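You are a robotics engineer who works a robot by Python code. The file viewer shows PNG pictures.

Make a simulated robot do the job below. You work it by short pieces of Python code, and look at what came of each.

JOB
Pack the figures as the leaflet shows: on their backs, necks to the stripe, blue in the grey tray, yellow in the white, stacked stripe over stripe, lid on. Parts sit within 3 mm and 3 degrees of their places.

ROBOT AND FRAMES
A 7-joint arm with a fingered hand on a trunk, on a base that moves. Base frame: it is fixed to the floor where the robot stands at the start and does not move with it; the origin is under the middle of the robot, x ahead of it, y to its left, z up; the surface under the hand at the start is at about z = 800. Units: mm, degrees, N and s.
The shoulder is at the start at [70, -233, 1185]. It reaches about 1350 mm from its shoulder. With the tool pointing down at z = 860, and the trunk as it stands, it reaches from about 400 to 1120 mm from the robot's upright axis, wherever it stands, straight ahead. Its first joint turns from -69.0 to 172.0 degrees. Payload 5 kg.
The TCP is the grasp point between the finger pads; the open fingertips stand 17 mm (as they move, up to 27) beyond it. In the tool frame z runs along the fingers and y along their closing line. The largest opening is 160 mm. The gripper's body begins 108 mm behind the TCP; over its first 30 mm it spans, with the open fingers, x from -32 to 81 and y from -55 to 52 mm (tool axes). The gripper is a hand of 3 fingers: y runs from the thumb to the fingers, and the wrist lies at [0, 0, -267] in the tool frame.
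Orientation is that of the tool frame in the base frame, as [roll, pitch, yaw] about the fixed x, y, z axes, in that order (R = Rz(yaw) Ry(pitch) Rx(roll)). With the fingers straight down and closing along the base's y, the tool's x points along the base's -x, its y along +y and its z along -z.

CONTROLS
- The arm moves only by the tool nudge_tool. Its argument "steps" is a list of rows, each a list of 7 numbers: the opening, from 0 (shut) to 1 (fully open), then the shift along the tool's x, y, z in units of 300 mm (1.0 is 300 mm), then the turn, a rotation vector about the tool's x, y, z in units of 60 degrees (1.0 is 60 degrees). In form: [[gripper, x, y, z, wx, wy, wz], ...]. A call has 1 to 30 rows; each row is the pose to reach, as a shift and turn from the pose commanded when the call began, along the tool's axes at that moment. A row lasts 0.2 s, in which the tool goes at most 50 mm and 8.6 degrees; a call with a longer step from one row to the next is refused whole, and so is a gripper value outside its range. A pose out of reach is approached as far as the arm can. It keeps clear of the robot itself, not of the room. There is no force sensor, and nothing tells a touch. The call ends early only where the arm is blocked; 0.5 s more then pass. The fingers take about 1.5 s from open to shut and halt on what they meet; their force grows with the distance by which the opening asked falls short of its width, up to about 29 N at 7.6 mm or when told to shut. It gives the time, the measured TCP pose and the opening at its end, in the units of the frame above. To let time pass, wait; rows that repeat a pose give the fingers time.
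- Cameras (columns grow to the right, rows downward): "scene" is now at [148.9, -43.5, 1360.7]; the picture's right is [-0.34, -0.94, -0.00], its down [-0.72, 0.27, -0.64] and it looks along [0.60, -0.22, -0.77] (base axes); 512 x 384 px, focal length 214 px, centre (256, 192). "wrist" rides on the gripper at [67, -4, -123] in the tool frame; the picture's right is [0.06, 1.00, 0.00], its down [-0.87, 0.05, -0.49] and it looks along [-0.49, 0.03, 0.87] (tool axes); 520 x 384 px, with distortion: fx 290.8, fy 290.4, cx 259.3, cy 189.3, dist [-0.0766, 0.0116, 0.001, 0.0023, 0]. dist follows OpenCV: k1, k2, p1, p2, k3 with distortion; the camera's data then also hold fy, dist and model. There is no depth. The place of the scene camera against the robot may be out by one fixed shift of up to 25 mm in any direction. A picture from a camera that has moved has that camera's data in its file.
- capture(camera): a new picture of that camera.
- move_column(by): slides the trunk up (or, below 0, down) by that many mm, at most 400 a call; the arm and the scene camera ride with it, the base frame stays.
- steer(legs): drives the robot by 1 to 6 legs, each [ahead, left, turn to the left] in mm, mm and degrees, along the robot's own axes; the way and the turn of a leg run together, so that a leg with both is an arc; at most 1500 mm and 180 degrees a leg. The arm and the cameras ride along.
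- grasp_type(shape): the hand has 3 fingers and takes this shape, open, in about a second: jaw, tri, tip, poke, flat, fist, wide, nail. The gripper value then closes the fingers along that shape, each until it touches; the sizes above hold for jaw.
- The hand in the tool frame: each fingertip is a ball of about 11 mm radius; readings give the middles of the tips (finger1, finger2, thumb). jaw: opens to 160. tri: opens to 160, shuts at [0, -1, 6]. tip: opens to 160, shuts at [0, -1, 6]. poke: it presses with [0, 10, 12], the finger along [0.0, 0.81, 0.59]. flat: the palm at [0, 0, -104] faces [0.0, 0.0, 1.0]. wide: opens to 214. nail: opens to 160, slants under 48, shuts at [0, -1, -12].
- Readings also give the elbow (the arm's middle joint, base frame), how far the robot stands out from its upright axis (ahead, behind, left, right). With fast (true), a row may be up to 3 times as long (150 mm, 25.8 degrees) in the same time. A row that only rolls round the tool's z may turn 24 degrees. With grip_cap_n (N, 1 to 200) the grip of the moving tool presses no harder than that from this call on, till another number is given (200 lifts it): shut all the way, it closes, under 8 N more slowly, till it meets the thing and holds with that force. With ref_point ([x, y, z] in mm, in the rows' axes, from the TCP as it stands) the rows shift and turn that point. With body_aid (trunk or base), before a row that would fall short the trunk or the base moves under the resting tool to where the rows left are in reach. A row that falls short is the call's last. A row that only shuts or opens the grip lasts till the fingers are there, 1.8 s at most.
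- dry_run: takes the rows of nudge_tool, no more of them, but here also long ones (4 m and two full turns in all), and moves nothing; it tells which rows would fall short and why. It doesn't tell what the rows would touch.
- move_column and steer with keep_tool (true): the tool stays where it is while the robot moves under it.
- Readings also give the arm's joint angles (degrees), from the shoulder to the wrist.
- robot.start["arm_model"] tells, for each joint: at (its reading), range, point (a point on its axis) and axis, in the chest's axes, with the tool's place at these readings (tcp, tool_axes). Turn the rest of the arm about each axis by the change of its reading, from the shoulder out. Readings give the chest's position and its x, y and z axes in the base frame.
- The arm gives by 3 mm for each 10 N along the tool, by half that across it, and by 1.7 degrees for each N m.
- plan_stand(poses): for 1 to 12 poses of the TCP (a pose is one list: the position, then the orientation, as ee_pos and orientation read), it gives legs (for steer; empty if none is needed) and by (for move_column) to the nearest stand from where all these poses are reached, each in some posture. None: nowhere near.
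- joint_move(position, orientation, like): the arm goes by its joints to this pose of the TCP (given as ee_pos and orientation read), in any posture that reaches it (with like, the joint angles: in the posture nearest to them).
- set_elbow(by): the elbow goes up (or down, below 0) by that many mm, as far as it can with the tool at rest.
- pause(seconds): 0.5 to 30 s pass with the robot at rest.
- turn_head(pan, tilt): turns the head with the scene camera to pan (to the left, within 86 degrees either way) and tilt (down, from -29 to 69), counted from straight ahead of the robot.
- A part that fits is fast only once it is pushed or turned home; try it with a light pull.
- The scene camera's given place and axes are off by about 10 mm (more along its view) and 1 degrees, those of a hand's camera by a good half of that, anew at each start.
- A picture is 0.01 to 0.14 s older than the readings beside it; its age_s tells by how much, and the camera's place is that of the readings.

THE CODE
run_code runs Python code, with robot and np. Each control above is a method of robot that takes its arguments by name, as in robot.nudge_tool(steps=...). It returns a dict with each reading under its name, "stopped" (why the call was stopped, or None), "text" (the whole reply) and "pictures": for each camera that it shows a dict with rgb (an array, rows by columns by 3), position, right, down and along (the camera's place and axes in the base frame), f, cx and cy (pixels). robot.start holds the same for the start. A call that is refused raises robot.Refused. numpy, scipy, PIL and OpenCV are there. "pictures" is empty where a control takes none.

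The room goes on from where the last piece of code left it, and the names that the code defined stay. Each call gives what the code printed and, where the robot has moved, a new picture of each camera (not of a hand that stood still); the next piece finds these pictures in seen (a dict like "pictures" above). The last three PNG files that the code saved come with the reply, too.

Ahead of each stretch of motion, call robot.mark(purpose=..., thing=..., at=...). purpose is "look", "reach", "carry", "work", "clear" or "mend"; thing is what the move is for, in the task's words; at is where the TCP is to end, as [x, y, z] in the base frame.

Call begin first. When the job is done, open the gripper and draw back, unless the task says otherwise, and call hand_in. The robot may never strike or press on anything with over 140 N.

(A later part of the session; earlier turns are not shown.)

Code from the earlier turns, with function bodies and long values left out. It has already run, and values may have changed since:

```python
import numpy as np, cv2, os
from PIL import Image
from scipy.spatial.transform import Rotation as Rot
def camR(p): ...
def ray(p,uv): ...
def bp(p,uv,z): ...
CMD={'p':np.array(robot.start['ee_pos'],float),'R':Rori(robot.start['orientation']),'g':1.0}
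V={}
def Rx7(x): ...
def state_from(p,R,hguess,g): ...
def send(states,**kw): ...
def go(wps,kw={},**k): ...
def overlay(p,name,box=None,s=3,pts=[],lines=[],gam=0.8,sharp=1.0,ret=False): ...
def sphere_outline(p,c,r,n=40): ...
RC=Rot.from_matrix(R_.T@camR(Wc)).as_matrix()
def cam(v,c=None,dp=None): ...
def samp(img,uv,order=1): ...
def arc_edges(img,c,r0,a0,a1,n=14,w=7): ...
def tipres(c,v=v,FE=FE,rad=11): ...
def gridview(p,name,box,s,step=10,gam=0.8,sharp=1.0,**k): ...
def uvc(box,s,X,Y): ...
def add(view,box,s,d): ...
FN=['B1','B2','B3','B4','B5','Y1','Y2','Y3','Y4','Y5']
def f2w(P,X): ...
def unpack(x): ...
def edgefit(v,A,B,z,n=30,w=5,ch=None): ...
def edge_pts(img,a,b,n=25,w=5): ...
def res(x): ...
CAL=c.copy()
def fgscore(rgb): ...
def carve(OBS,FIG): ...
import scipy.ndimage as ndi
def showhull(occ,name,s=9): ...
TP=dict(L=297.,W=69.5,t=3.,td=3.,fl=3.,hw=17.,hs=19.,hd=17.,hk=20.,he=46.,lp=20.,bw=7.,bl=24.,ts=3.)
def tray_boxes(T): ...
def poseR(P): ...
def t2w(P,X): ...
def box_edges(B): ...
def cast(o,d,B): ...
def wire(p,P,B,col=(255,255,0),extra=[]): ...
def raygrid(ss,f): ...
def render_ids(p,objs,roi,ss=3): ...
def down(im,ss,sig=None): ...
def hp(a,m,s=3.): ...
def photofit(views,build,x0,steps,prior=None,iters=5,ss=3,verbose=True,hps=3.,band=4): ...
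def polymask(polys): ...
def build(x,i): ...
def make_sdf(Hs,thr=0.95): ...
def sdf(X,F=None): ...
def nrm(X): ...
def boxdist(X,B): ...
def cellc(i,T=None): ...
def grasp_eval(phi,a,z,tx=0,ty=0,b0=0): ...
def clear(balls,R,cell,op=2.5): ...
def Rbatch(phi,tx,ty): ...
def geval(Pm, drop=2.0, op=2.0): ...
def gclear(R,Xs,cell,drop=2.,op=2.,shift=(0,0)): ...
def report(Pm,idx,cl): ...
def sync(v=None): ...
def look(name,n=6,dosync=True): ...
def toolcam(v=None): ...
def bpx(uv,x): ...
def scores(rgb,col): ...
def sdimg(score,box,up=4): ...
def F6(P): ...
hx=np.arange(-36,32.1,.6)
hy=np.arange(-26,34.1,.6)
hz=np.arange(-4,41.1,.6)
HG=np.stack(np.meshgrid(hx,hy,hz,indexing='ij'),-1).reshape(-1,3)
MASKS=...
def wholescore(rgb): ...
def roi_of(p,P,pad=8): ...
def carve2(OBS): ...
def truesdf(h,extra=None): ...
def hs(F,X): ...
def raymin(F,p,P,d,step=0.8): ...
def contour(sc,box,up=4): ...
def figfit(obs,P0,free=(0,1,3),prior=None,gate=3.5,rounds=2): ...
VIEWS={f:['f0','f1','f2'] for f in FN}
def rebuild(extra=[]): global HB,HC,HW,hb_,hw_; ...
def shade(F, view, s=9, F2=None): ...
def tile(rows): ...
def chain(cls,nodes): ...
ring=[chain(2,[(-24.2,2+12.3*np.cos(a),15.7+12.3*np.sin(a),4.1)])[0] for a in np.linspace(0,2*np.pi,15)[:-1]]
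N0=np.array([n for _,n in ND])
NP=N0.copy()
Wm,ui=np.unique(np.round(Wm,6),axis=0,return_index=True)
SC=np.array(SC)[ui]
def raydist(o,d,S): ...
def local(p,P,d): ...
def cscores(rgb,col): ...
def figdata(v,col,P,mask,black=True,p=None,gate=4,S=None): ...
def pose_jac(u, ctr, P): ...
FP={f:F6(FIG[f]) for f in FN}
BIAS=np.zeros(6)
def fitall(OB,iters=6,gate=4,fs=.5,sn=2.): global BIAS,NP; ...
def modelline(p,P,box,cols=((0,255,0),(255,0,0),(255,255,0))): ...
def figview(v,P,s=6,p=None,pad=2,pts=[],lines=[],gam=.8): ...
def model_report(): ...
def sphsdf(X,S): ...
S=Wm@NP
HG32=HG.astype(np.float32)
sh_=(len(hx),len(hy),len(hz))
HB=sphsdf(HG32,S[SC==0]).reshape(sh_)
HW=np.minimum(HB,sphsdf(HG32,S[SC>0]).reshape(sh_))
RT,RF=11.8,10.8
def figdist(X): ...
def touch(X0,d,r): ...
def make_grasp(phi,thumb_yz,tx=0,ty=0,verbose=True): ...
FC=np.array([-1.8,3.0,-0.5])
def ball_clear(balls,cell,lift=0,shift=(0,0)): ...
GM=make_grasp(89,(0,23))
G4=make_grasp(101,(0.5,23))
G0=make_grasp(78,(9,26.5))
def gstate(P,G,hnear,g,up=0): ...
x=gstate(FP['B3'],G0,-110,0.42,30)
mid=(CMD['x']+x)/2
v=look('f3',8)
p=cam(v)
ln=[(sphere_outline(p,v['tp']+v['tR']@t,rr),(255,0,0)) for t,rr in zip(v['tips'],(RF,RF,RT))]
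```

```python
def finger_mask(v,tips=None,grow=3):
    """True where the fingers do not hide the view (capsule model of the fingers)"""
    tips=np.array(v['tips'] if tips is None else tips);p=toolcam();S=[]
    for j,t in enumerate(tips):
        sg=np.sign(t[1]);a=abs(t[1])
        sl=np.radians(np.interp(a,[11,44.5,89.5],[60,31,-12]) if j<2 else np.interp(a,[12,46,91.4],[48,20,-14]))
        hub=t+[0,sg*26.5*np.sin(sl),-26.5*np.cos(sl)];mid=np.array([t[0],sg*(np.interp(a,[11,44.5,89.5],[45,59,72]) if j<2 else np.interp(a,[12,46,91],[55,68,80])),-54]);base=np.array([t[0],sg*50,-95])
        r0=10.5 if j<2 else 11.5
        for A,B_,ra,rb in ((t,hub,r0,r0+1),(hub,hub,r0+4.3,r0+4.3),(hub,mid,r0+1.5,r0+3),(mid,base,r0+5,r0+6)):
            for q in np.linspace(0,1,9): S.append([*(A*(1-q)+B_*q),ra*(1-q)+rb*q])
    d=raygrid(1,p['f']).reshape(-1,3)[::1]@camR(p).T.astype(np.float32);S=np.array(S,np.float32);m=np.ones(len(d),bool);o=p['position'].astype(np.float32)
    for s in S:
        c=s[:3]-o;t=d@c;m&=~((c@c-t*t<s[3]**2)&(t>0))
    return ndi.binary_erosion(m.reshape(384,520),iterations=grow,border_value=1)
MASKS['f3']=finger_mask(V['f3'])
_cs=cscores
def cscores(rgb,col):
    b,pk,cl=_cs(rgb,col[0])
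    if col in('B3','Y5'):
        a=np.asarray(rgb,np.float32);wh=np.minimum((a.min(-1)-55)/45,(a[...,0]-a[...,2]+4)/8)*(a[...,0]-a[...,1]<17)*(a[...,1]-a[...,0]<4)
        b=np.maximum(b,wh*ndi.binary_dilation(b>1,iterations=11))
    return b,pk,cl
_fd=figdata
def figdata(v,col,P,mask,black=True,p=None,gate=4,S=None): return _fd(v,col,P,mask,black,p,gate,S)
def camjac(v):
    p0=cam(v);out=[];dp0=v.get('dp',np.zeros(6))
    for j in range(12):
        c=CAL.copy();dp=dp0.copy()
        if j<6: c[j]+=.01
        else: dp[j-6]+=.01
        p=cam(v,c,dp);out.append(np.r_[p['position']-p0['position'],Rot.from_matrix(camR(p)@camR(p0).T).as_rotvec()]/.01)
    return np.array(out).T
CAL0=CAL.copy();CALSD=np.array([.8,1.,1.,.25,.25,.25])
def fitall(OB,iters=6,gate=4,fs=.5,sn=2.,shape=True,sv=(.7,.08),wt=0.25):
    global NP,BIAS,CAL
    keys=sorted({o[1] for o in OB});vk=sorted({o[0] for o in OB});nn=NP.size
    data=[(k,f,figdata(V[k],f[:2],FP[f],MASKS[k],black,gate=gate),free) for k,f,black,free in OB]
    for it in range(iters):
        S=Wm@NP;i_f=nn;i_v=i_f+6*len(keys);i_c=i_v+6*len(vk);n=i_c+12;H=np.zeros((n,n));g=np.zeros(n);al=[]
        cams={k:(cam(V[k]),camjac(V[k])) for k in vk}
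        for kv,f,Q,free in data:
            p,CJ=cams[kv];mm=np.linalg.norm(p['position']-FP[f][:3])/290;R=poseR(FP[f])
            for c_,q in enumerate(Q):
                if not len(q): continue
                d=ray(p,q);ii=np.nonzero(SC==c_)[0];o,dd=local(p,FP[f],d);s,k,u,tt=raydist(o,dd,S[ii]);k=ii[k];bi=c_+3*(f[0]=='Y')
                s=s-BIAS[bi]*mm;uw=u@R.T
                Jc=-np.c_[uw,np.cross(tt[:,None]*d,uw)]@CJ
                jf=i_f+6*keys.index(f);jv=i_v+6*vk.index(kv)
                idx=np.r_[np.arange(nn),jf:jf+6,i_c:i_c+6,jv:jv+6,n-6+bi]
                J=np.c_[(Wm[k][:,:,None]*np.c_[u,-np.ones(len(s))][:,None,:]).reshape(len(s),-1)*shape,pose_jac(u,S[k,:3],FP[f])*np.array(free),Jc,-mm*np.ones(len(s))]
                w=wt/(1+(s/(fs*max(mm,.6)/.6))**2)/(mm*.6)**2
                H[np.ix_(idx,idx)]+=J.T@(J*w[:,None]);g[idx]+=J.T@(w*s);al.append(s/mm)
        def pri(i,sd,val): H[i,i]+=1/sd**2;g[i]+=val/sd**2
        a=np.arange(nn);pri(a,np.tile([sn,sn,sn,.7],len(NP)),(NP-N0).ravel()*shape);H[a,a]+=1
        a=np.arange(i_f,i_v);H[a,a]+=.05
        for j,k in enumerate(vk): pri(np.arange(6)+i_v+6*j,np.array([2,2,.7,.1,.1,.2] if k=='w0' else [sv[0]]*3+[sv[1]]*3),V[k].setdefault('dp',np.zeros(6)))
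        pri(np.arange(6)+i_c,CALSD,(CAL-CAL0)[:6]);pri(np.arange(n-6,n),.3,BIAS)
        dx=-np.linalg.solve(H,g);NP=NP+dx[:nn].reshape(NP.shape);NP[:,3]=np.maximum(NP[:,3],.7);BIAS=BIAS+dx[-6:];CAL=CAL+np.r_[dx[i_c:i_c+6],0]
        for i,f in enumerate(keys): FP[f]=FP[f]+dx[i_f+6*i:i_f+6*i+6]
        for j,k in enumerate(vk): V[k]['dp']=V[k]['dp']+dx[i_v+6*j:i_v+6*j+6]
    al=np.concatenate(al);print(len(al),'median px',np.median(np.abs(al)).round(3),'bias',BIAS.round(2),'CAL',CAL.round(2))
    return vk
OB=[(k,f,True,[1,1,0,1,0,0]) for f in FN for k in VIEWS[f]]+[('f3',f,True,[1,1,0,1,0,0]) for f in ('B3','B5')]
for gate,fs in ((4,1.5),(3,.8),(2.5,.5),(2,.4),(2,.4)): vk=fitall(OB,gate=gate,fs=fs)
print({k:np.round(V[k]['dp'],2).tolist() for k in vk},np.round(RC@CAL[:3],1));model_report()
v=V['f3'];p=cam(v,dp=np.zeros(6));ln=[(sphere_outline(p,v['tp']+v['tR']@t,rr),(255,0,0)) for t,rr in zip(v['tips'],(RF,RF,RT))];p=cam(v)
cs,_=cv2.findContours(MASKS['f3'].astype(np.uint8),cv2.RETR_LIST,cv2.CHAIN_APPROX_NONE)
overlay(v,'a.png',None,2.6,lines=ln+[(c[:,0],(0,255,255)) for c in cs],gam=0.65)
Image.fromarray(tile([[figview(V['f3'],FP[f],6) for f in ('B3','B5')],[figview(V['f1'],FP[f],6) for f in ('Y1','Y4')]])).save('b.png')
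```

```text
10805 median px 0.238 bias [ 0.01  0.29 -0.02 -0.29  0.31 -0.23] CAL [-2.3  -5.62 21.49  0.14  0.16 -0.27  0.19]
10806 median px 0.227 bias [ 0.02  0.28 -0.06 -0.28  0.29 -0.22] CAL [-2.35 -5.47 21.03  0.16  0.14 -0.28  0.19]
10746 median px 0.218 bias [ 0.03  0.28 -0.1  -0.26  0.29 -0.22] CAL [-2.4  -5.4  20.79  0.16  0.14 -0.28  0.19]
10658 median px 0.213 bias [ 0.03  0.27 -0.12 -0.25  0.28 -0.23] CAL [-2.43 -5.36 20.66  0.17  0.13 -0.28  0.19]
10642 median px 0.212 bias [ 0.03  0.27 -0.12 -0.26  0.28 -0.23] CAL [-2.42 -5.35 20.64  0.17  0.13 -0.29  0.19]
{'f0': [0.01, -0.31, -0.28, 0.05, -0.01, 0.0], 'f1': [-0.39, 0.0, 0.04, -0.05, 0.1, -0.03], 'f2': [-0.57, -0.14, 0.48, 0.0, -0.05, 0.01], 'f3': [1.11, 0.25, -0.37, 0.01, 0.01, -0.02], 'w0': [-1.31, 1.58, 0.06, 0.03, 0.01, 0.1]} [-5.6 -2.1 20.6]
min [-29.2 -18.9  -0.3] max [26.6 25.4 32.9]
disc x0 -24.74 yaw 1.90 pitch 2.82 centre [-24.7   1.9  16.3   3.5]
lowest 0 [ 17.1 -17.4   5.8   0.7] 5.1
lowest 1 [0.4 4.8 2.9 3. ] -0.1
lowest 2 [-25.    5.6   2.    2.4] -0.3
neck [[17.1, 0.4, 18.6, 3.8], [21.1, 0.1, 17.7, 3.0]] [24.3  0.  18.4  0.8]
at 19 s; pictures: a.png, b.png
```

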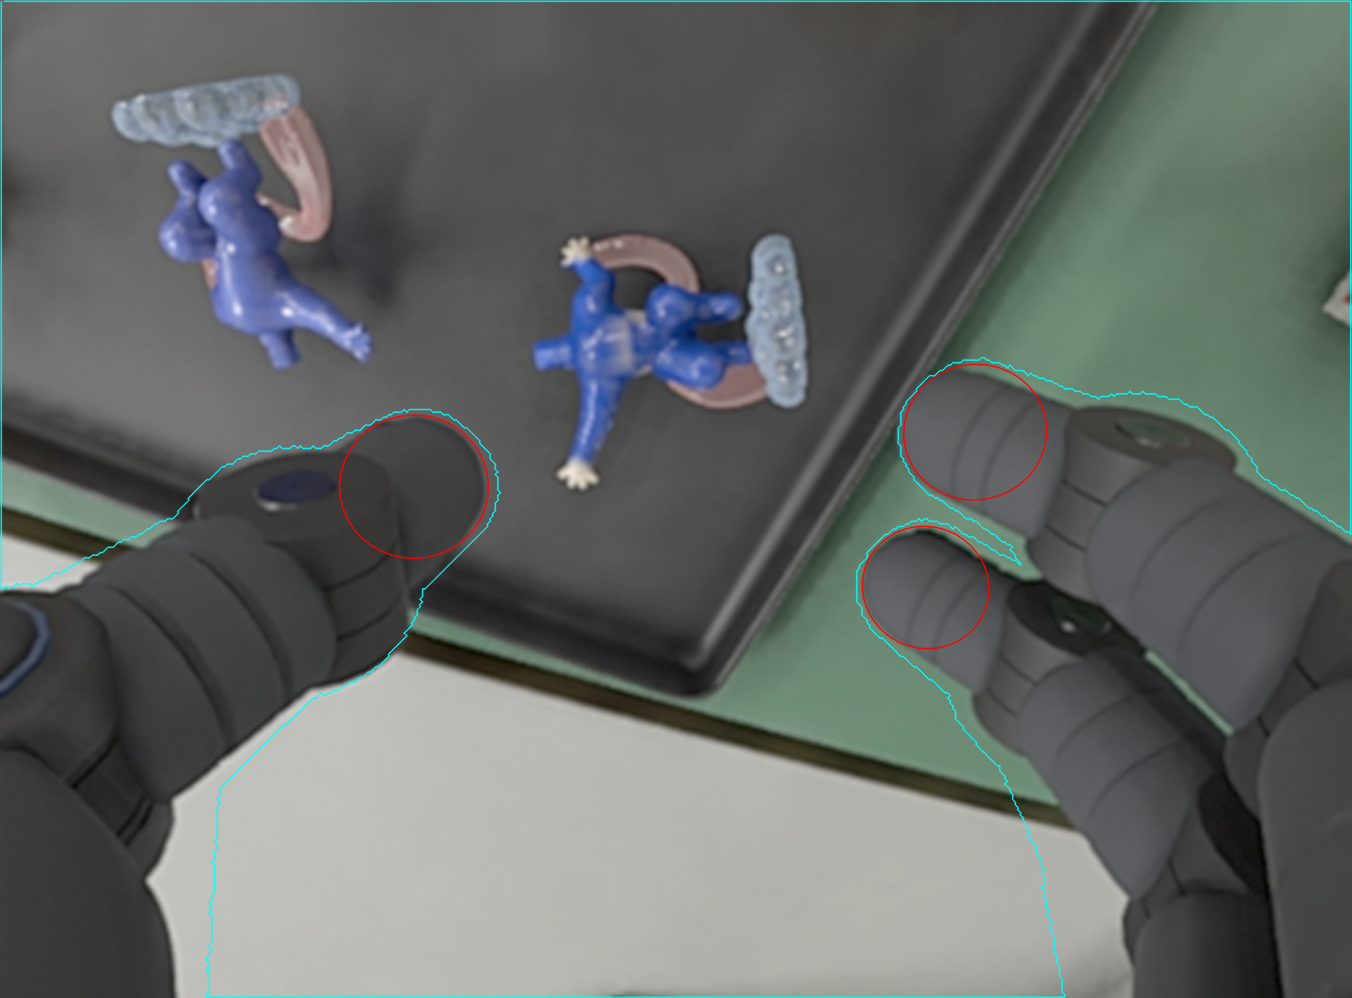

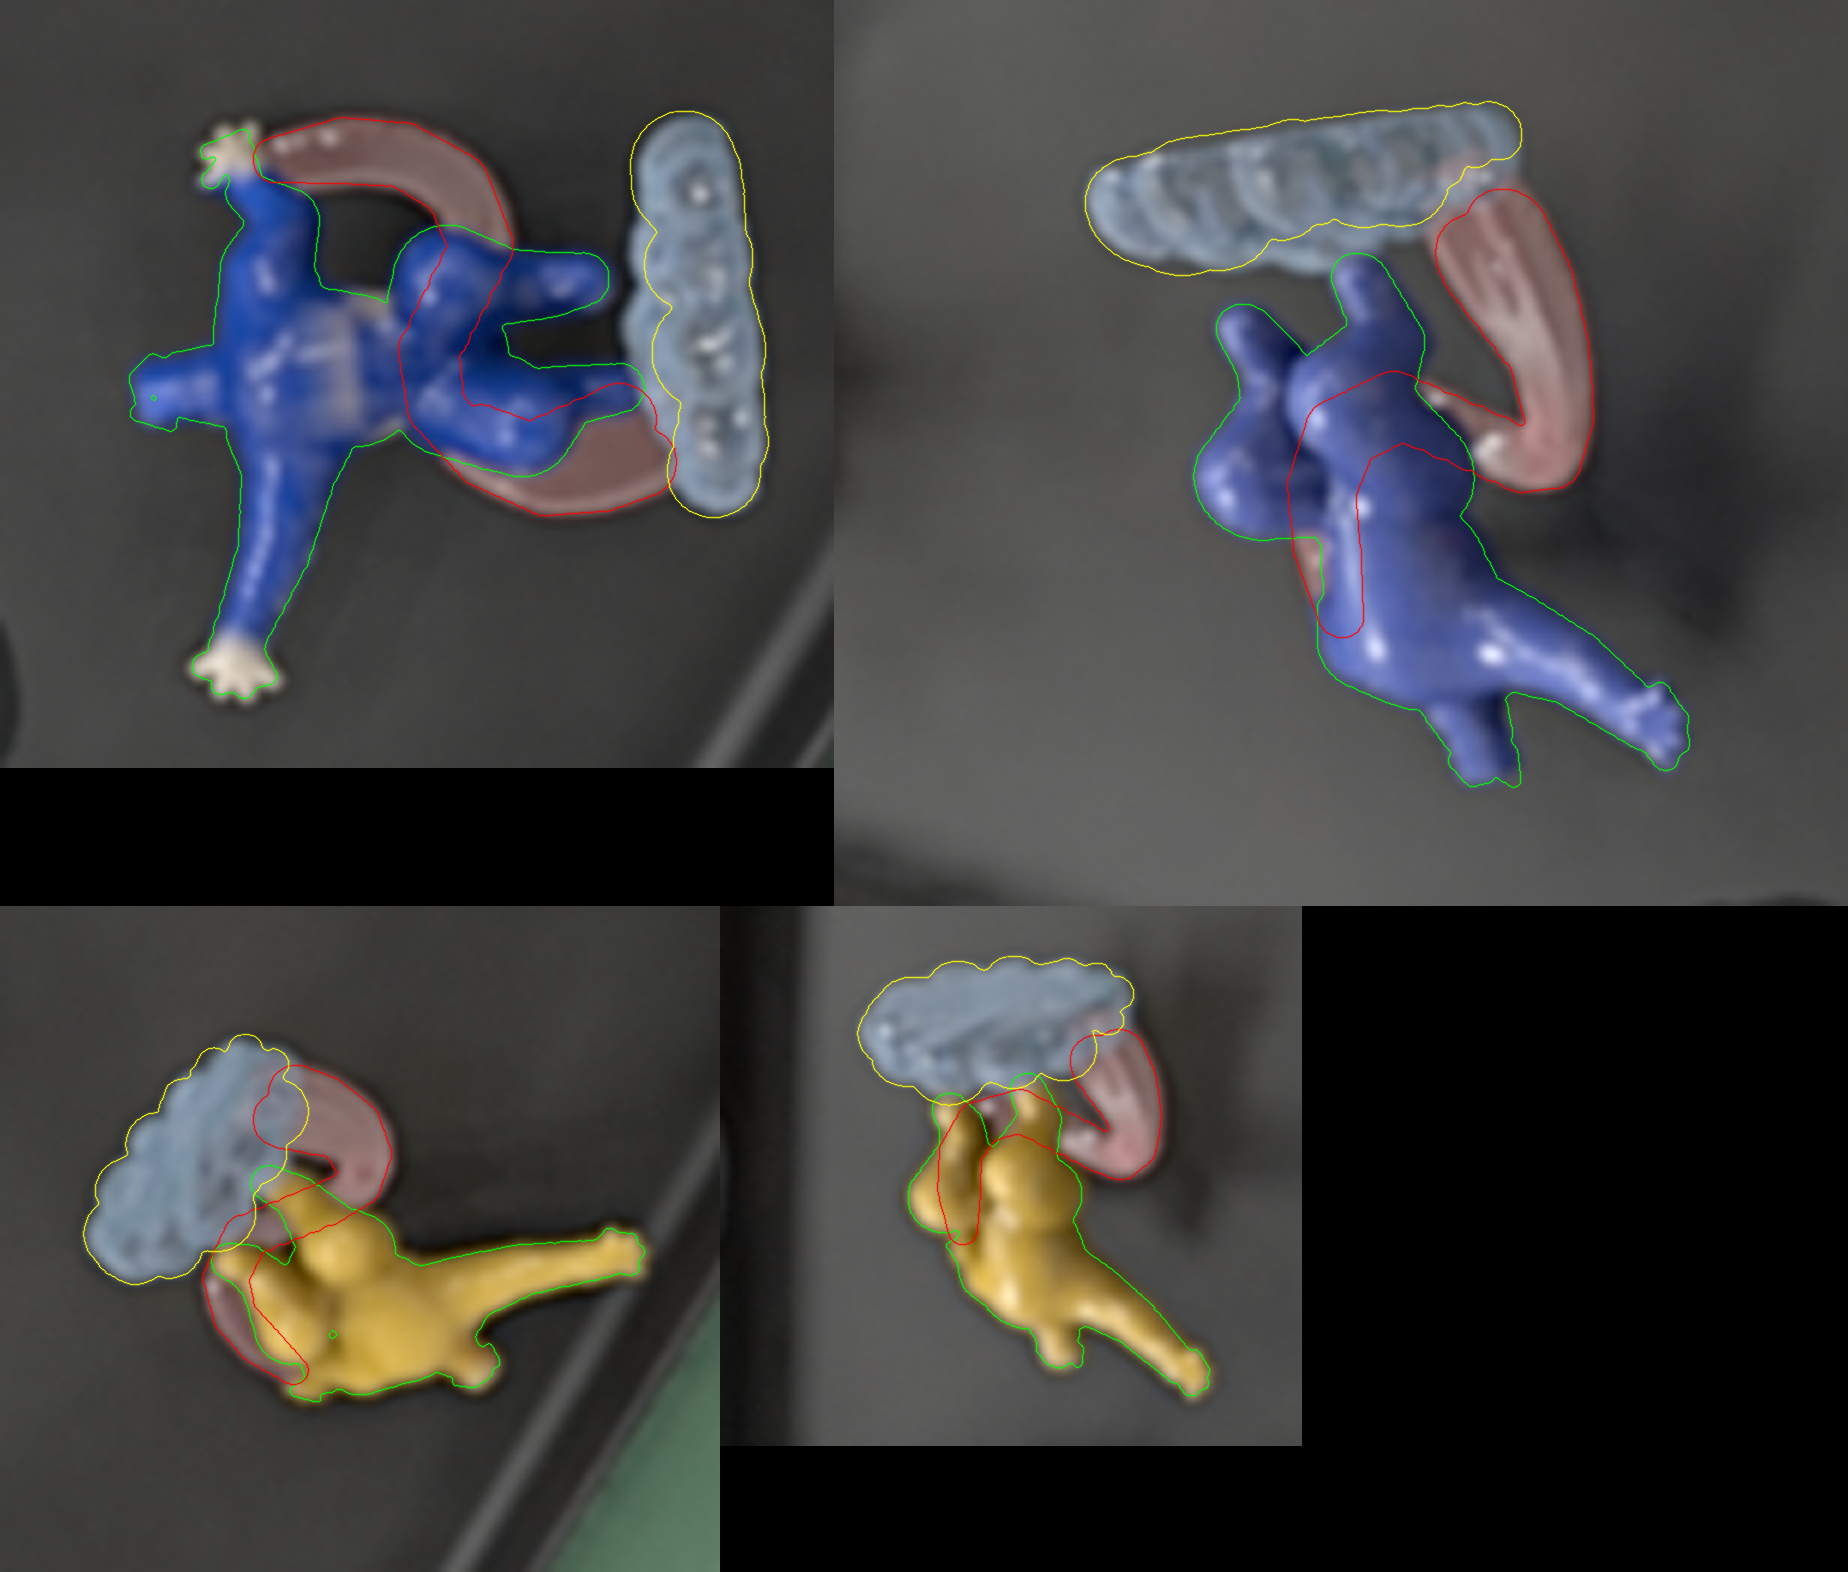

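```python
FC=np.array([-1.9,3.0,-0.2])
N0[2:8]=[(24.0,2.15*np.cos(a),18.3+2.15*np.sin(a),1.0) for a in np.linspace(0,2*np.pi,7)[:-1]];NP[2:8]=N0[2:8]
C={k:cam(v) for k,v in V.items()}
from scipy.ndimage import gaussian_filter1d as gf
def ridge_pts(img,a,b,n=15,w=5):
    a=np.array(a,float);b=np.array(b,float);d=(b-a)/np.linalg.norm(b-a);nn=np.array([-d[1],d[0]]);out=[]
    for t in np.linspace(0,1,n):
        c=a+(b-a)*t;rs=np.arange(-w,w,0.1);pr=gf(samp(img.mean(-1),c+rs[:,None]*nn),8);out.append(c+rs[pr.argmax()]*nn)
    return np.array(out)
E=dict(f3=ridge_pts(V['f3']['rgb'],(275,248),(335,147)),f3b=ridge_pts(V['f3']['rgb'],(360,112),(420,10)),f1=ridge_pts(V['f1']['rgb'],(300,352),(440,125)),f0=ridge_pts(V['f0']['rgb'],(252,358),(340,235)),f2=ridge_pts(V['f2']['rgb'],(470,122),(505,58)))
for z in (805,810,815,820,825):
    print(z,[(k,np.round(np.median(bp(C[k[:2]],e,z)@[0.663,-0.749,0]),1).item(),np.round(np.median(bp(C[k[:2]],e,z)@[0.749,0.663,0])).item()) for k,e in E.items()])
G0=make_grasp(78,(9,27));print([ball_clear(G0['balls'],0,l) for l in (0,2,3,4)])
op=(67-G0['w'])/2
for b,sg in zip(G0['balls'],(1,1,-1)):
    X=t2w(FP['B3'],b+sg*op*G0['R'][:,1]);print(np.round(X,1),'v',round(X@[0.663,-0.749,0],1),'u',round(X@[0.749,0.663,0]))
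```

```text
805 [('f3', 711.9, -46.0), ('f3b', 715.9, 45.0), ('f1', 718.3, 105.0), ('f0', 717.2, 97.0), ('f2', 723.6, 221.0)]
810 [('f3', 710.0, -44.0), ('f3b', 713.8, 45.0), ('f1', 715.0, 109.0), ('f0', 714.3, 102.0), ('f2', 719.6, 221.0)]
815 [('f3', 708.1, -42.0), ('f3b', 711.8, 44.0), ('f1', 711.6, 112.0), ('f0', 711.4, 108.0), ('f2', 715.6, 221.0)]
820 [('f3', 706.2, -39.0), ('f3b', 709.8, 44.0), ('f1', 708.3, 115.0), ('f0', 708.5, 113.0), ('f2', 711.5, 221.0)]
825 [('f3', 704.3, -37.0), ('f3b', 707.8, 44.0), ('f1', 704.9, 119.0), ('f0', 705.6, 118.0), ('f2', 707.5, 222.0)]
phi 78 w 45.8 gaps [ 0. inf] balls [[-39.2, 9.0, 25.7], [-32.9, 38.4, 25.7], [30.8, 9.5, 27.0]] nt [0.53 0.66 0.53] nf [[-1.0, 0.01, 0.02], None]
[array([-0. , -0.6, -1.3]), array([1.9, 1.4, 0.7]), array([2.9, 2.4, 1.7]), array([3.8, 3.4, 2.7])]
[ 474.6 -531.7  827.7] v 712.9 u 3
[ 459.4 -557.6  827.7] v 722.2 u -26
[ 389.7 -499.3  829. ] v 632.3 u -39
at 19 s; pictures: none, as the robot has not moved
```

```python
G0=make_grasp(78,(10.3,27))
def syncv(v):
    """the pose now commanded is taken to be the view's refined pose"""
    dp=v.get('dp',np.zeros(6));tp=v['tp']+dp[:3];tR=Rot.from_rotvec(dp[3:],degrees=True).as_matrix()@v['tR']
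    x=state_from(tp,tR,CMD['x'][3],CMD['x'][6]);CMD['x']=x;CMD['p']=tp.copy();CMD['R']=Rx7(x)
syncv(V['f3'])
x=gstate(FP['B3'],G0,CMD['x'][3],60/160)
a=x.copy();a[2]+=14
robot.mark(purpose='reach',thing='blue figure',at=[float(q) for q in x[:3]])
r=go([a,x],acc=5,blend=8)
v=look('f4',8,dosync=False);MASKS['f4']=finger_mask(v)
def posefit(obs,P0,free=(1,1,0,1,0,0),prior=None,gates=((4,1.5),(2.5,.6),(1.8,.4))):
    """obs: list of (view,cam,name,mask,black)"""
    P=np.array(P0,float);S=Wm@NP;fr=np.array(free,float)
    for gate,fs in gates:
        data=[(p,nm,[ray(p,q) if len(q) else q for q in figdata(v,nm,P,m,black,p=p,gate=gate)]) for v,p,nm,m,black in obs]
        for it in range(6):
            H=np.eye(6)*1e-3;g=np.zeros(6);al=[]
            for p,nm,Q in data:
                mm=np.linalg.norm(p['position']-P[:3])/290
                for c_,d in enumerate(Q):
                    if not len(d): continue
                    ii=np.nonzero(SC==c_)[0];o,dd=local(p,P,d);s,k,u,_=raydist(o,dd,S[ii]);s=s-BIAS[c_+3*(nm[0]=='Y')]*mm
                    J=pose_jac(u,S[ii[k],:3],P)*fr;w=0.25/(1+(s/(fs*max(mm,.6)/.6))**2)/(mm*.6)**2
                    H+=J.T@(J*w[:,None]);g+=J.T@(w*s);al.append(s/mm)
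            if prior is not None: H+=np.diag(1/np.array(prior[1],float)**2);g+=fr*(P-prior[0])/np.array(prior[1],float)**2
            P=P-np.linalg.solve(H,g)
    al=np.concatenate(al)
    return P,len(al),round(float(np.median(np.abs(al))),2),np.sqrt(np.diag(np.linalg.inv(H)))*fr
def rel_tool(v,P,p=None):
    """figure pose in the tool frame"""
    dp=v.get('dp',np.zeros(6));tp=v['tp']+dp[:3];tR=Rot.from_rotvec(dp[3:],degrees=True).as_matrix()@v['tR']
    return tR.T@(P[:3]-tp),tR.T@poseR(P)
def tips_in_fig(v,P,tips=None):
    t,R=rel_tool(v,P);return (np.array(v['tips'] if tips is None else tips)-t)@R
P,n,e,sd=posefit([(v,cam(v),'B3',MASKS['f4'],True)],FP['B3'],(1,1,1,1,0,0));print(np.round(P-FP['B3'],2),n,e,np.round(sd,2))
t,R=rel_tool(v,P);print('tcp in fig',np.round(-t@R,1),'want',np.round(G0['tcp'],1),'turn',np.round(Rot.from_matrix(R.T@G0['R'].T).as_rotvec(degrees=True),1));print(np.round(tips_in_fig(v,P),1))
p=cam(v);ln=[(sphere_outline(p,v['tp']+v['tR']@t,rr),(255,0,0)) for t,rr in zip(v['tips'],(RF,RF,RT))]
overlay(v,'a.png',(120,80,420,300),4.5,lines=ln+modelline(p,P,roi_of(p,P)),gam=0.65)
```

```text
phi 78 w 45.3 gaps [ 0. inf] balls [[-39.1, 10.3, 25.7], [-32.9, 39.6, 25.7], [30.4, 10.9, 27.0]] nt [ 0.88 -0.46  0.04] nf [[-1.0, 0.06, 0.07], None]
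t 20.3 cmd [ 4.2856e+02 -5.2353e+02  8.3390e+02 -1.2041e+02  0.0000e+00  0.0000e+00
  3.8000e-01] err [-0.86 -1.27  2.6  -0.09 -0.3  -0.3 ] w 60.7 q [27.4, 115.1, -76.5, 68.6, -52.0, 36.0, 90.3]
f4 settled [428.18, -525.06, 833.99, -120.41, -0.18, -0.3] err [-0.38, -1.52, 0.09, -0.0, -0.18, -0.3] tips [[14.9, 41.4, 6.0], [-14.7, 41.3, 6.2], [-0.7, -41.5, 5.2]]
[ 0.58 -1.32 -2.24 -0.14  0.    0.  ] 842 0.34 [0.04 0.07 0.18 0.11 0.   0.  ]
tcp in fig [-2.5 18.5 34.2] want [-3.3 18.  31.9] turn [0.3 0.1 0.1]
[[-46.1  12.5  28.3]
 [-39.9  41.4  28.2]
 [ 38.2  10.7  28.9]]
at 20 s; pictures: scene, wrist, a.png
```

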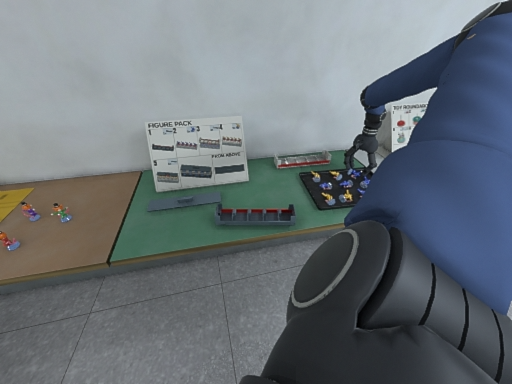

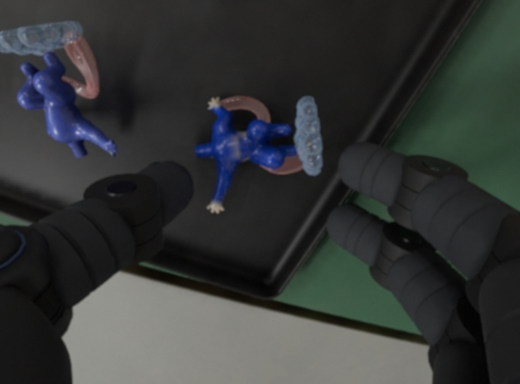

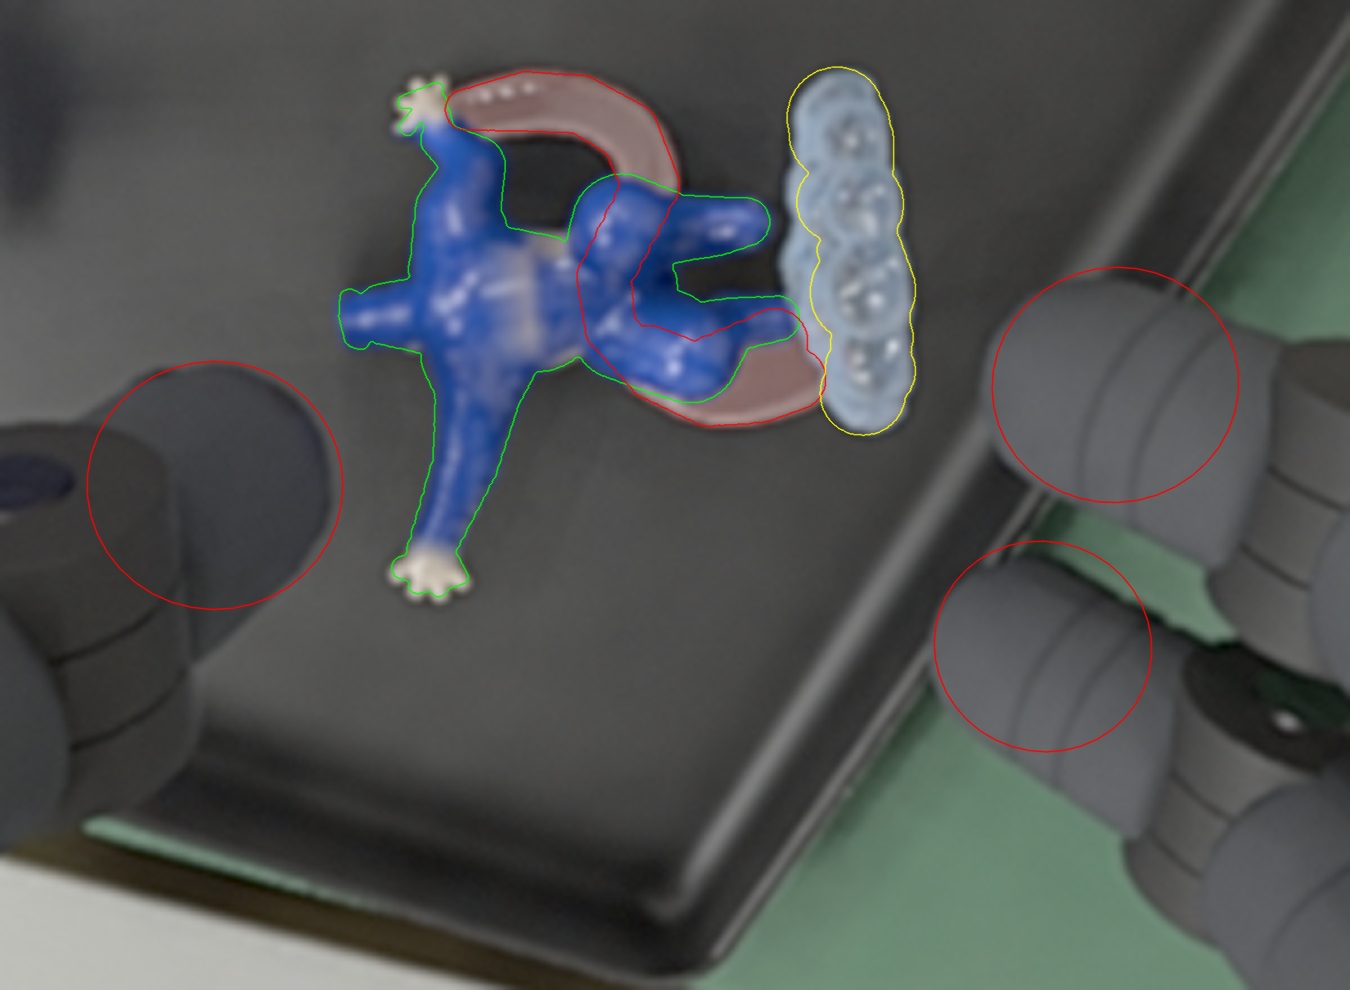

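```python
def viewfit(k,figs,sv=(1.0,.12),black=True,gates=((4,1.5),(2.5,.6),(1.8,.4))):
    v=V[k];v['dp']=np.zeros(6);S=Wm@NP
    for gate,fs in gates:
        data=[(f,figdata(v,f[:2],FP[f],MASKS[k],black,gate=gate)) for f in figs]
        for it in range(5):
            p=cam(v);CJ=camjac(v)[:,6:];pr=1/np.array([sv[0]]*3+[sv[1]]*3)**2;H=np.diag(pr);g=pr*v['dp']
            for f,Q in data:
                mm=np.linalg.norm(p['position']-FP[f][:3])/290;R=poseR(FP[f])
                for c_,q in enumerate(Q):
                    if not len(q): continue
                    d=ray(p,q);o,dd=local(p,FP[f],d);s,kk,u,tt=raydist(o,dd,S[SC==c_]);s=s-BIAS[c_+3*(f[0]=='Y')]*mm;uw=u@R.T
                    J=-np.c_[uw,np.cross(tt[:,None]*d,uw)]@CJ;w=0.1/(1+(s/(fs*max(mm,.6)/.6))**2)/(mm*.6)**2
                    H+=J.T@(J*w[:,None]);g+=J.T@(w*s)
            v['dp']=v['dp']-np.linalg.solve(H,g)
    return np.round(v['dp'],2)
print(viewfit('f4',['B3','B5']))
OB+=[('f4',f,True,[1,1,0,1,0,0]) for f in ('B3','B5')]
for gate,fs in ((2.5,.5),(2,.4)): vk=fitall(OB,gate=gate,fs=fs,sv=(1.0,.12),iters=4)
print({k:np.round(V[k]['dp'],2).tolist() for k in vk},np.round(RC@CAL[:3],1));model_report()
t,R=rel_tool(V['f4'],FP['B3']);print('tcp in fig',np.round(-t@R,1),'want',np.round(G0['tcp'],1),'turn',np.round(Rot.from_matrix(R.T@G0['R'].T).as_rotvec(degrees=True),1))
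```

```text
[-0.58  1.16  1.81  0.01  0.03  0.  ]
12363 median px 0.225 bias [ 0.12  0.33 -0.07 -0.14  0.36 -0.17] CAL [-2.46 -5.31 20.73  0.13  0.13 -0.44  0.19]
12315 median px 0.221 bias [ 0.11  0.32 -0.1  -0.14  0.36 -0.18] CAL [-2.49 -5.27 20.56  0.13  0.13 -0.44  0.19]
{'f0': [-0.17, -0.59, -0.75, 0.09, -0.02, -0.03], 'f1': [-0.39, -0.19, -0.47, -0.09, 0.12, -0.04], 'f2': [-0.61, -0.36, 0.11, -0.03, -0.05, 0.01], 'f3': [1.58, -0.11, -0.59, 0.05, 0.03, -0.01], 'f4': [-0.19, 0.8, 1.58, 0.01, 0.07, 0.01], 'w0': [-0.89, 1.74, 0.04, 0.04, 0.01, 0.12]} [-5.7 -2.1 20.5]
min [-29.2 -19.4  -0.5] max [25.7 25.3 33.1]
disc x0 -24.64 yaw 1.73 pitch 2.01 centre [-24.6   2.   16.4   3.5]
lowest 0 [ 17.1 -17.2   5.7   0.7] 5.0
lowest 1 [0.5 5.2 3.  2.9] 0.1
lowest 2 [-24.9   5.9   1.7   2.2] -0.5
neck [[16.7, 0.2, 18.4, 3.7], [21.4, 0.2, 18.1, 2.9]] [24.3  0.2 18.3  0.8]
tcp in fig [-2.5 18.6 33.6] want [-3.3 18.  31.9] turn [ 0.3  0.  -0.2]
at 20 s; pictures: none, as the robot has not moved
```

```python
syncv(V['f4'])
x=gstate(FP['B3'],G0,CMD['x'][3],60/160);x0=CMD['x'].copy();st=[]
for k,w in enumerate([56.5,53,49.5,45.9,42.3,42.3,42.3]):
    s_=x0+(x-x0)*min(1,(k+1)/2);s_[6]=w/160;st.append(s_)
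r=send(st,grip_cap_n=8);print(r['fingertips'])
v=look('f5',8,dosync=False);MASKS['f5']=finger_mask(v);print(viewfit('f5',['B5']))
def inhand(k,nm,P0,black=True,show='a.png'):
    v=V[k];p=cam(v)
    P,n,e,sd=posefit([(v,p,nm,MASKS[k],black)],P0,(1,1,1,1,1,1),prior=(np.array(P0),[5,5,3,10,8,8]))
    print('pose',np.round(P,2).tolist(),'d',np.round(P-P0,2).tolist(),n,e,'sd',np.round(sd,2).tolist());print('tips in fig',np.round(tips_in_fig(v,P),1).tolist())
    if show:
        pp=cam(v,dp=np.zeros(6));ln=[(sphere_outline(pp,v['tp']+v['tR']@t,rr),(255,0,255)) for t,rr in zip(v['tips'],(RF,RF,RT))]
        overlay(v,show,(130,80,410,290),4.5,lines=ln+modelline(p,P,roi_of(p,P)),gam=0.65)
    return P
P=inhand('f5','B3',FP['B3'])
```

```text
t 22.8 cmd [ 4.2892e+02 -5.2390e+02  8.3390e+02 -1.2022e+02  0.0000e+00  0.0000e+00
  2.6000e-01] err [-0.22 -0.2   0.1   0.22 -0.1   0.4 ] w 38.8 q [27.1, 114.7, -76.4, 67.9, -52.1, 36.9, 89.5]
[[15.0, 30.3, 5.9], [-14.9, 29.5, 6.1], [0.1, -29.2, 4.7]]
f5 settled [429.5, -523.62, 832.19, -119.87, 0.01, 0.45] err [0.58, 0.28, -1.71, 0.34, 0.01, 0.45] tips [[15.0, 30.3, 5.9], [-14.9, 29.5, 6.1], [0.1, -29.2, 4.7]]
[-0.19 -0.18  1.1   0.01  0.03  0.01]
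pose [432.24, -506.67, 801.87, 168.27, -2.77, 5.74] d [0.84, -0.92, -0.13, 6.48, -2.77, 5.74] 727 0.37 sd [0.12, 0.11, 0.23, 0.21, 0.31, 0.38]
tips in fig [[-36.5, 11.3, 22.7], [-26.5, 39.5, 24.6], [24.3, 6.8, 29.7]]
at 23 s; pictures: scene, wrist, a.png
```

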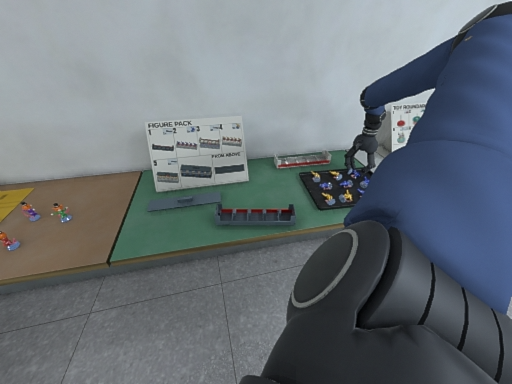

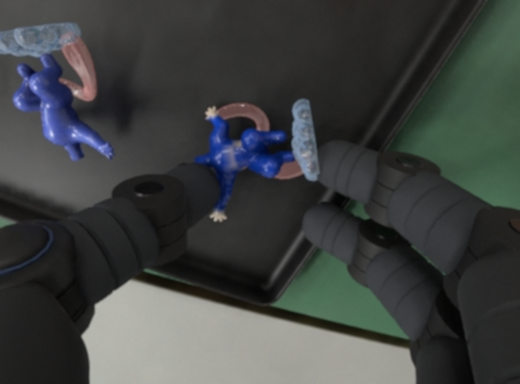

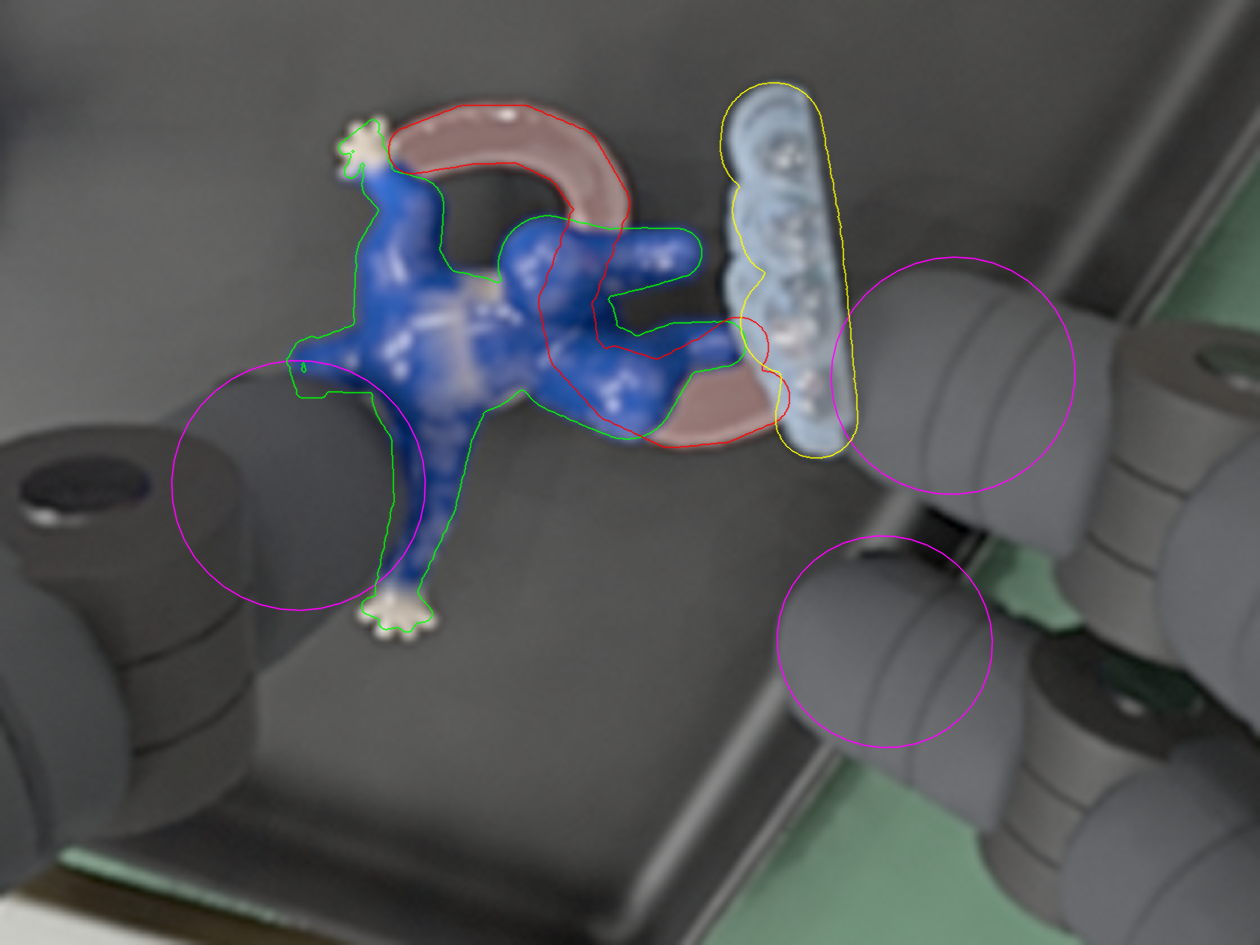

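```python
P5=P.copy();x=CMD['x'].copy();x[2]+=6
robot.mark(purpose='carry',thing='blue figure',at=[598,-50,840])
r=go([x],acc=2.5);print(r['fingertips'])
v=look('f6',8,dosync=False);MASKS['f6']=finger_mask(v);print(viewfit('f6',['B5']))
P=inhand('f6','B3',P5+[0,0,5,0,0,0])
```

```text
t 23.8 cmd [ 4.2892e+02 -5.2390e+02  8.3990e+02 -1.2022e+02  0.0000e+00  0.0000e+00
  2.6000e-01] err [ 1.48  0.8  -1.    0.22 -0.1   0.4 ] w 42.4 q [26.8, 115.0, -75.8, 67.9, -52.4, 37.1, 89.4]
[[14.5, 31.2, 6.1], [-15.4, 30.9, 6.2], [0.3, -33.5, 5.0]]
f6 settled [429.88, -524.54, 839.14, -119.94, -0.04, 0.5] err [0.96, -0.64, -0.76, 0.28, -0.04, 0.5] tips [[14.5, 31.2, 6.1], [-15.4, 30.9, 6.2], [0.3, -33.5, 5.0]]
[ 0.49  0.22 -0.38  0.01  0.01  0.03]
pose [431.48, -507.02, 801.16, 167.88, 1.64, 3.81] d [-0.77, -0.36, -5.71, -0.39, 4.41, -1.93] 756 0.44 sd [0.13, 0.11, 0.26, 0.2, 0.33, 0.41]
tips in fig [[-38.7, 13.7, 28.7], [-29.3, 42.0, 28.2], [27.0, 7.5, 34.2]]
at 24 s; pictures: scene, wrist, a.png
```

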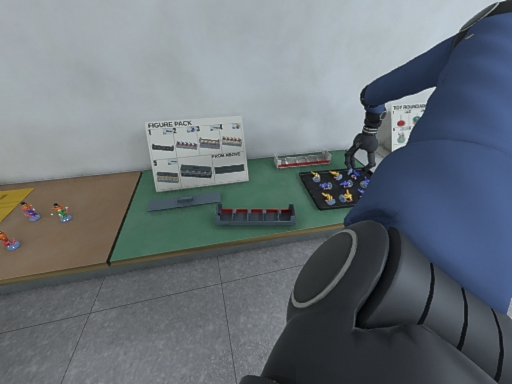

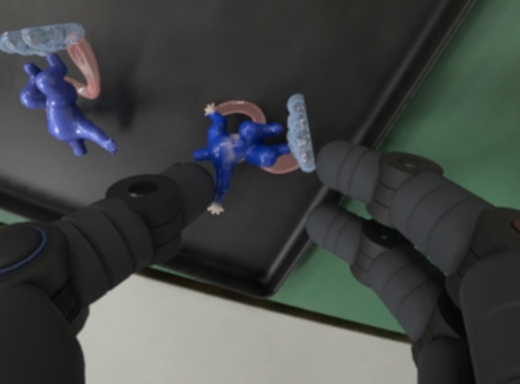

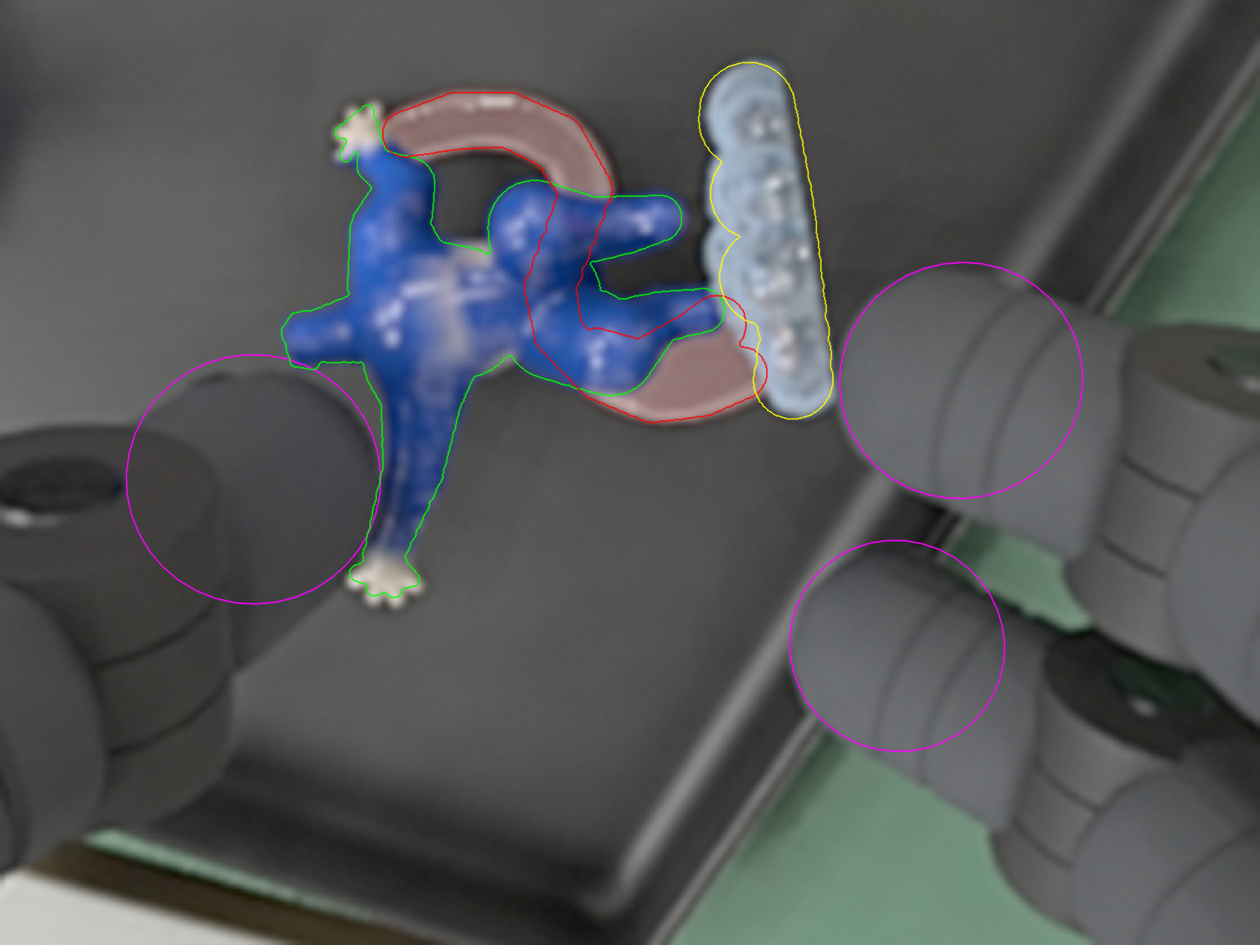

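```python
ys=np.arange(-14,21,2.);print('   y ',' '.join('%5.0f'%y for y in ys))
for z in range(30,15,-2):
    row=[]
    for y in ys:
        X=np.c_[np.arange(45,5,-.1),np.full(400,y),np.full(400,z)];d,_=figdist(X);k=np.argmax(d<11);row.append(X[k,0] if (d<11).any() else 0)
    print('z',z,' '.join('%5.1f'%a for a in row))
for k in ('f3','f4','f6'):
    P,n,e,sd=posefit([(V[k],cam(V[k]),'B3',MASKS[k],True)],FP['B3'] if k!='f6' else P,(1,1,1,1,1,1));print(k,np.round(P,1),e)
P,n,e,sd=posefit([(V['f6'],cam(V['f6']),'B3',MASKS['f6'],True)],np.r_[P[:2],802,P[3],0,0]);print(np.round(P,1),e)
A=overlay(V['f4'],None,(170,85,350,225),4.5,ret=True,gam=.6);B_=overlay(V['f5'],None,(170,85,350,225),4.5,ret=True,gam=.6);C_=overlay(V['f6'],None,(170,85,350,225),4.5,ret=True,gam=.6)
Image.fromarray(tile([[A,B_],[C_]])).save('a.png')
```

```text
y    -14   -12   -10    -8    -6    -4    -2     0     2     4     6     8    10    12    14    16    18    20
z 30  16.6  19.9  22.0  23.4  25.0  28.7  30.4  31.2  31.3  30.8  29.6  26.7  28.1  29.4  31.3  32.8  33.8  34.3
z 28  19.9  22.0  23.5  28.2  30.7  32.0  32.8  33.4  33.5  33.1  32.3  30.6  28.6  29.8  31.2  32.8  33.7  34.3
z 26  22.1  23.7  28.3  31.5  33.0  33.9  34.4  34.8  34.8  34.5  33.8  32.5  30.3  29.8  30.7  32.3  33.3  33.9
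z 24  23.6  26.8  30.9  33.1  34.4  35.2  35.5  35.7  35.7  35.4  34.7  33.6  31.7  29.6  30.4  31.4  32.5  33.1
z 22  24.7  29.1  32.1  34.0  35.2  35.9  36.2  36.2  36.1  35.9  35.2  34.1  32.4  29.9  29.8  30.4  31.2  31.9
z 20  25.5  30.1  32.7  34.5  35.6  36.3  36.6  36.6  36.3  35.9  35.3  34.2  32.8  30.7  29.0  29.4  29.6  29.9
z 18  25.9  30.3  32.7  34.5  35.6  36.3  36.6  36.6  36.2  35.9  35.3  34.2  32.9  30.8  27.9  28.1  28.2  28.1
z 16  26.1  29.9  32.3  34.0  35.2  35.9  36.2  36.2  36.2  35.9  35.2  34.1  32.5  30.4  26.8  26.6  26.4  26.0
f3 [ 4.314e+02 -5.056e+02  8.025e+02  1.617e+02 -0.000e+00 -3.000e-01] 0.2
f4 [ 4.314e+02 -5.058e+02  8.018e+02  1.618e+02  1.000e-01  2.000e-01] 0.25
f6 [ 431.4 -507.   801.1  167.9    1.6    3.8] 0.45
[ 430.7 -506.1  802.   166.5    0.     0. ] 0.59
at 24 s; pictures: a.png
```

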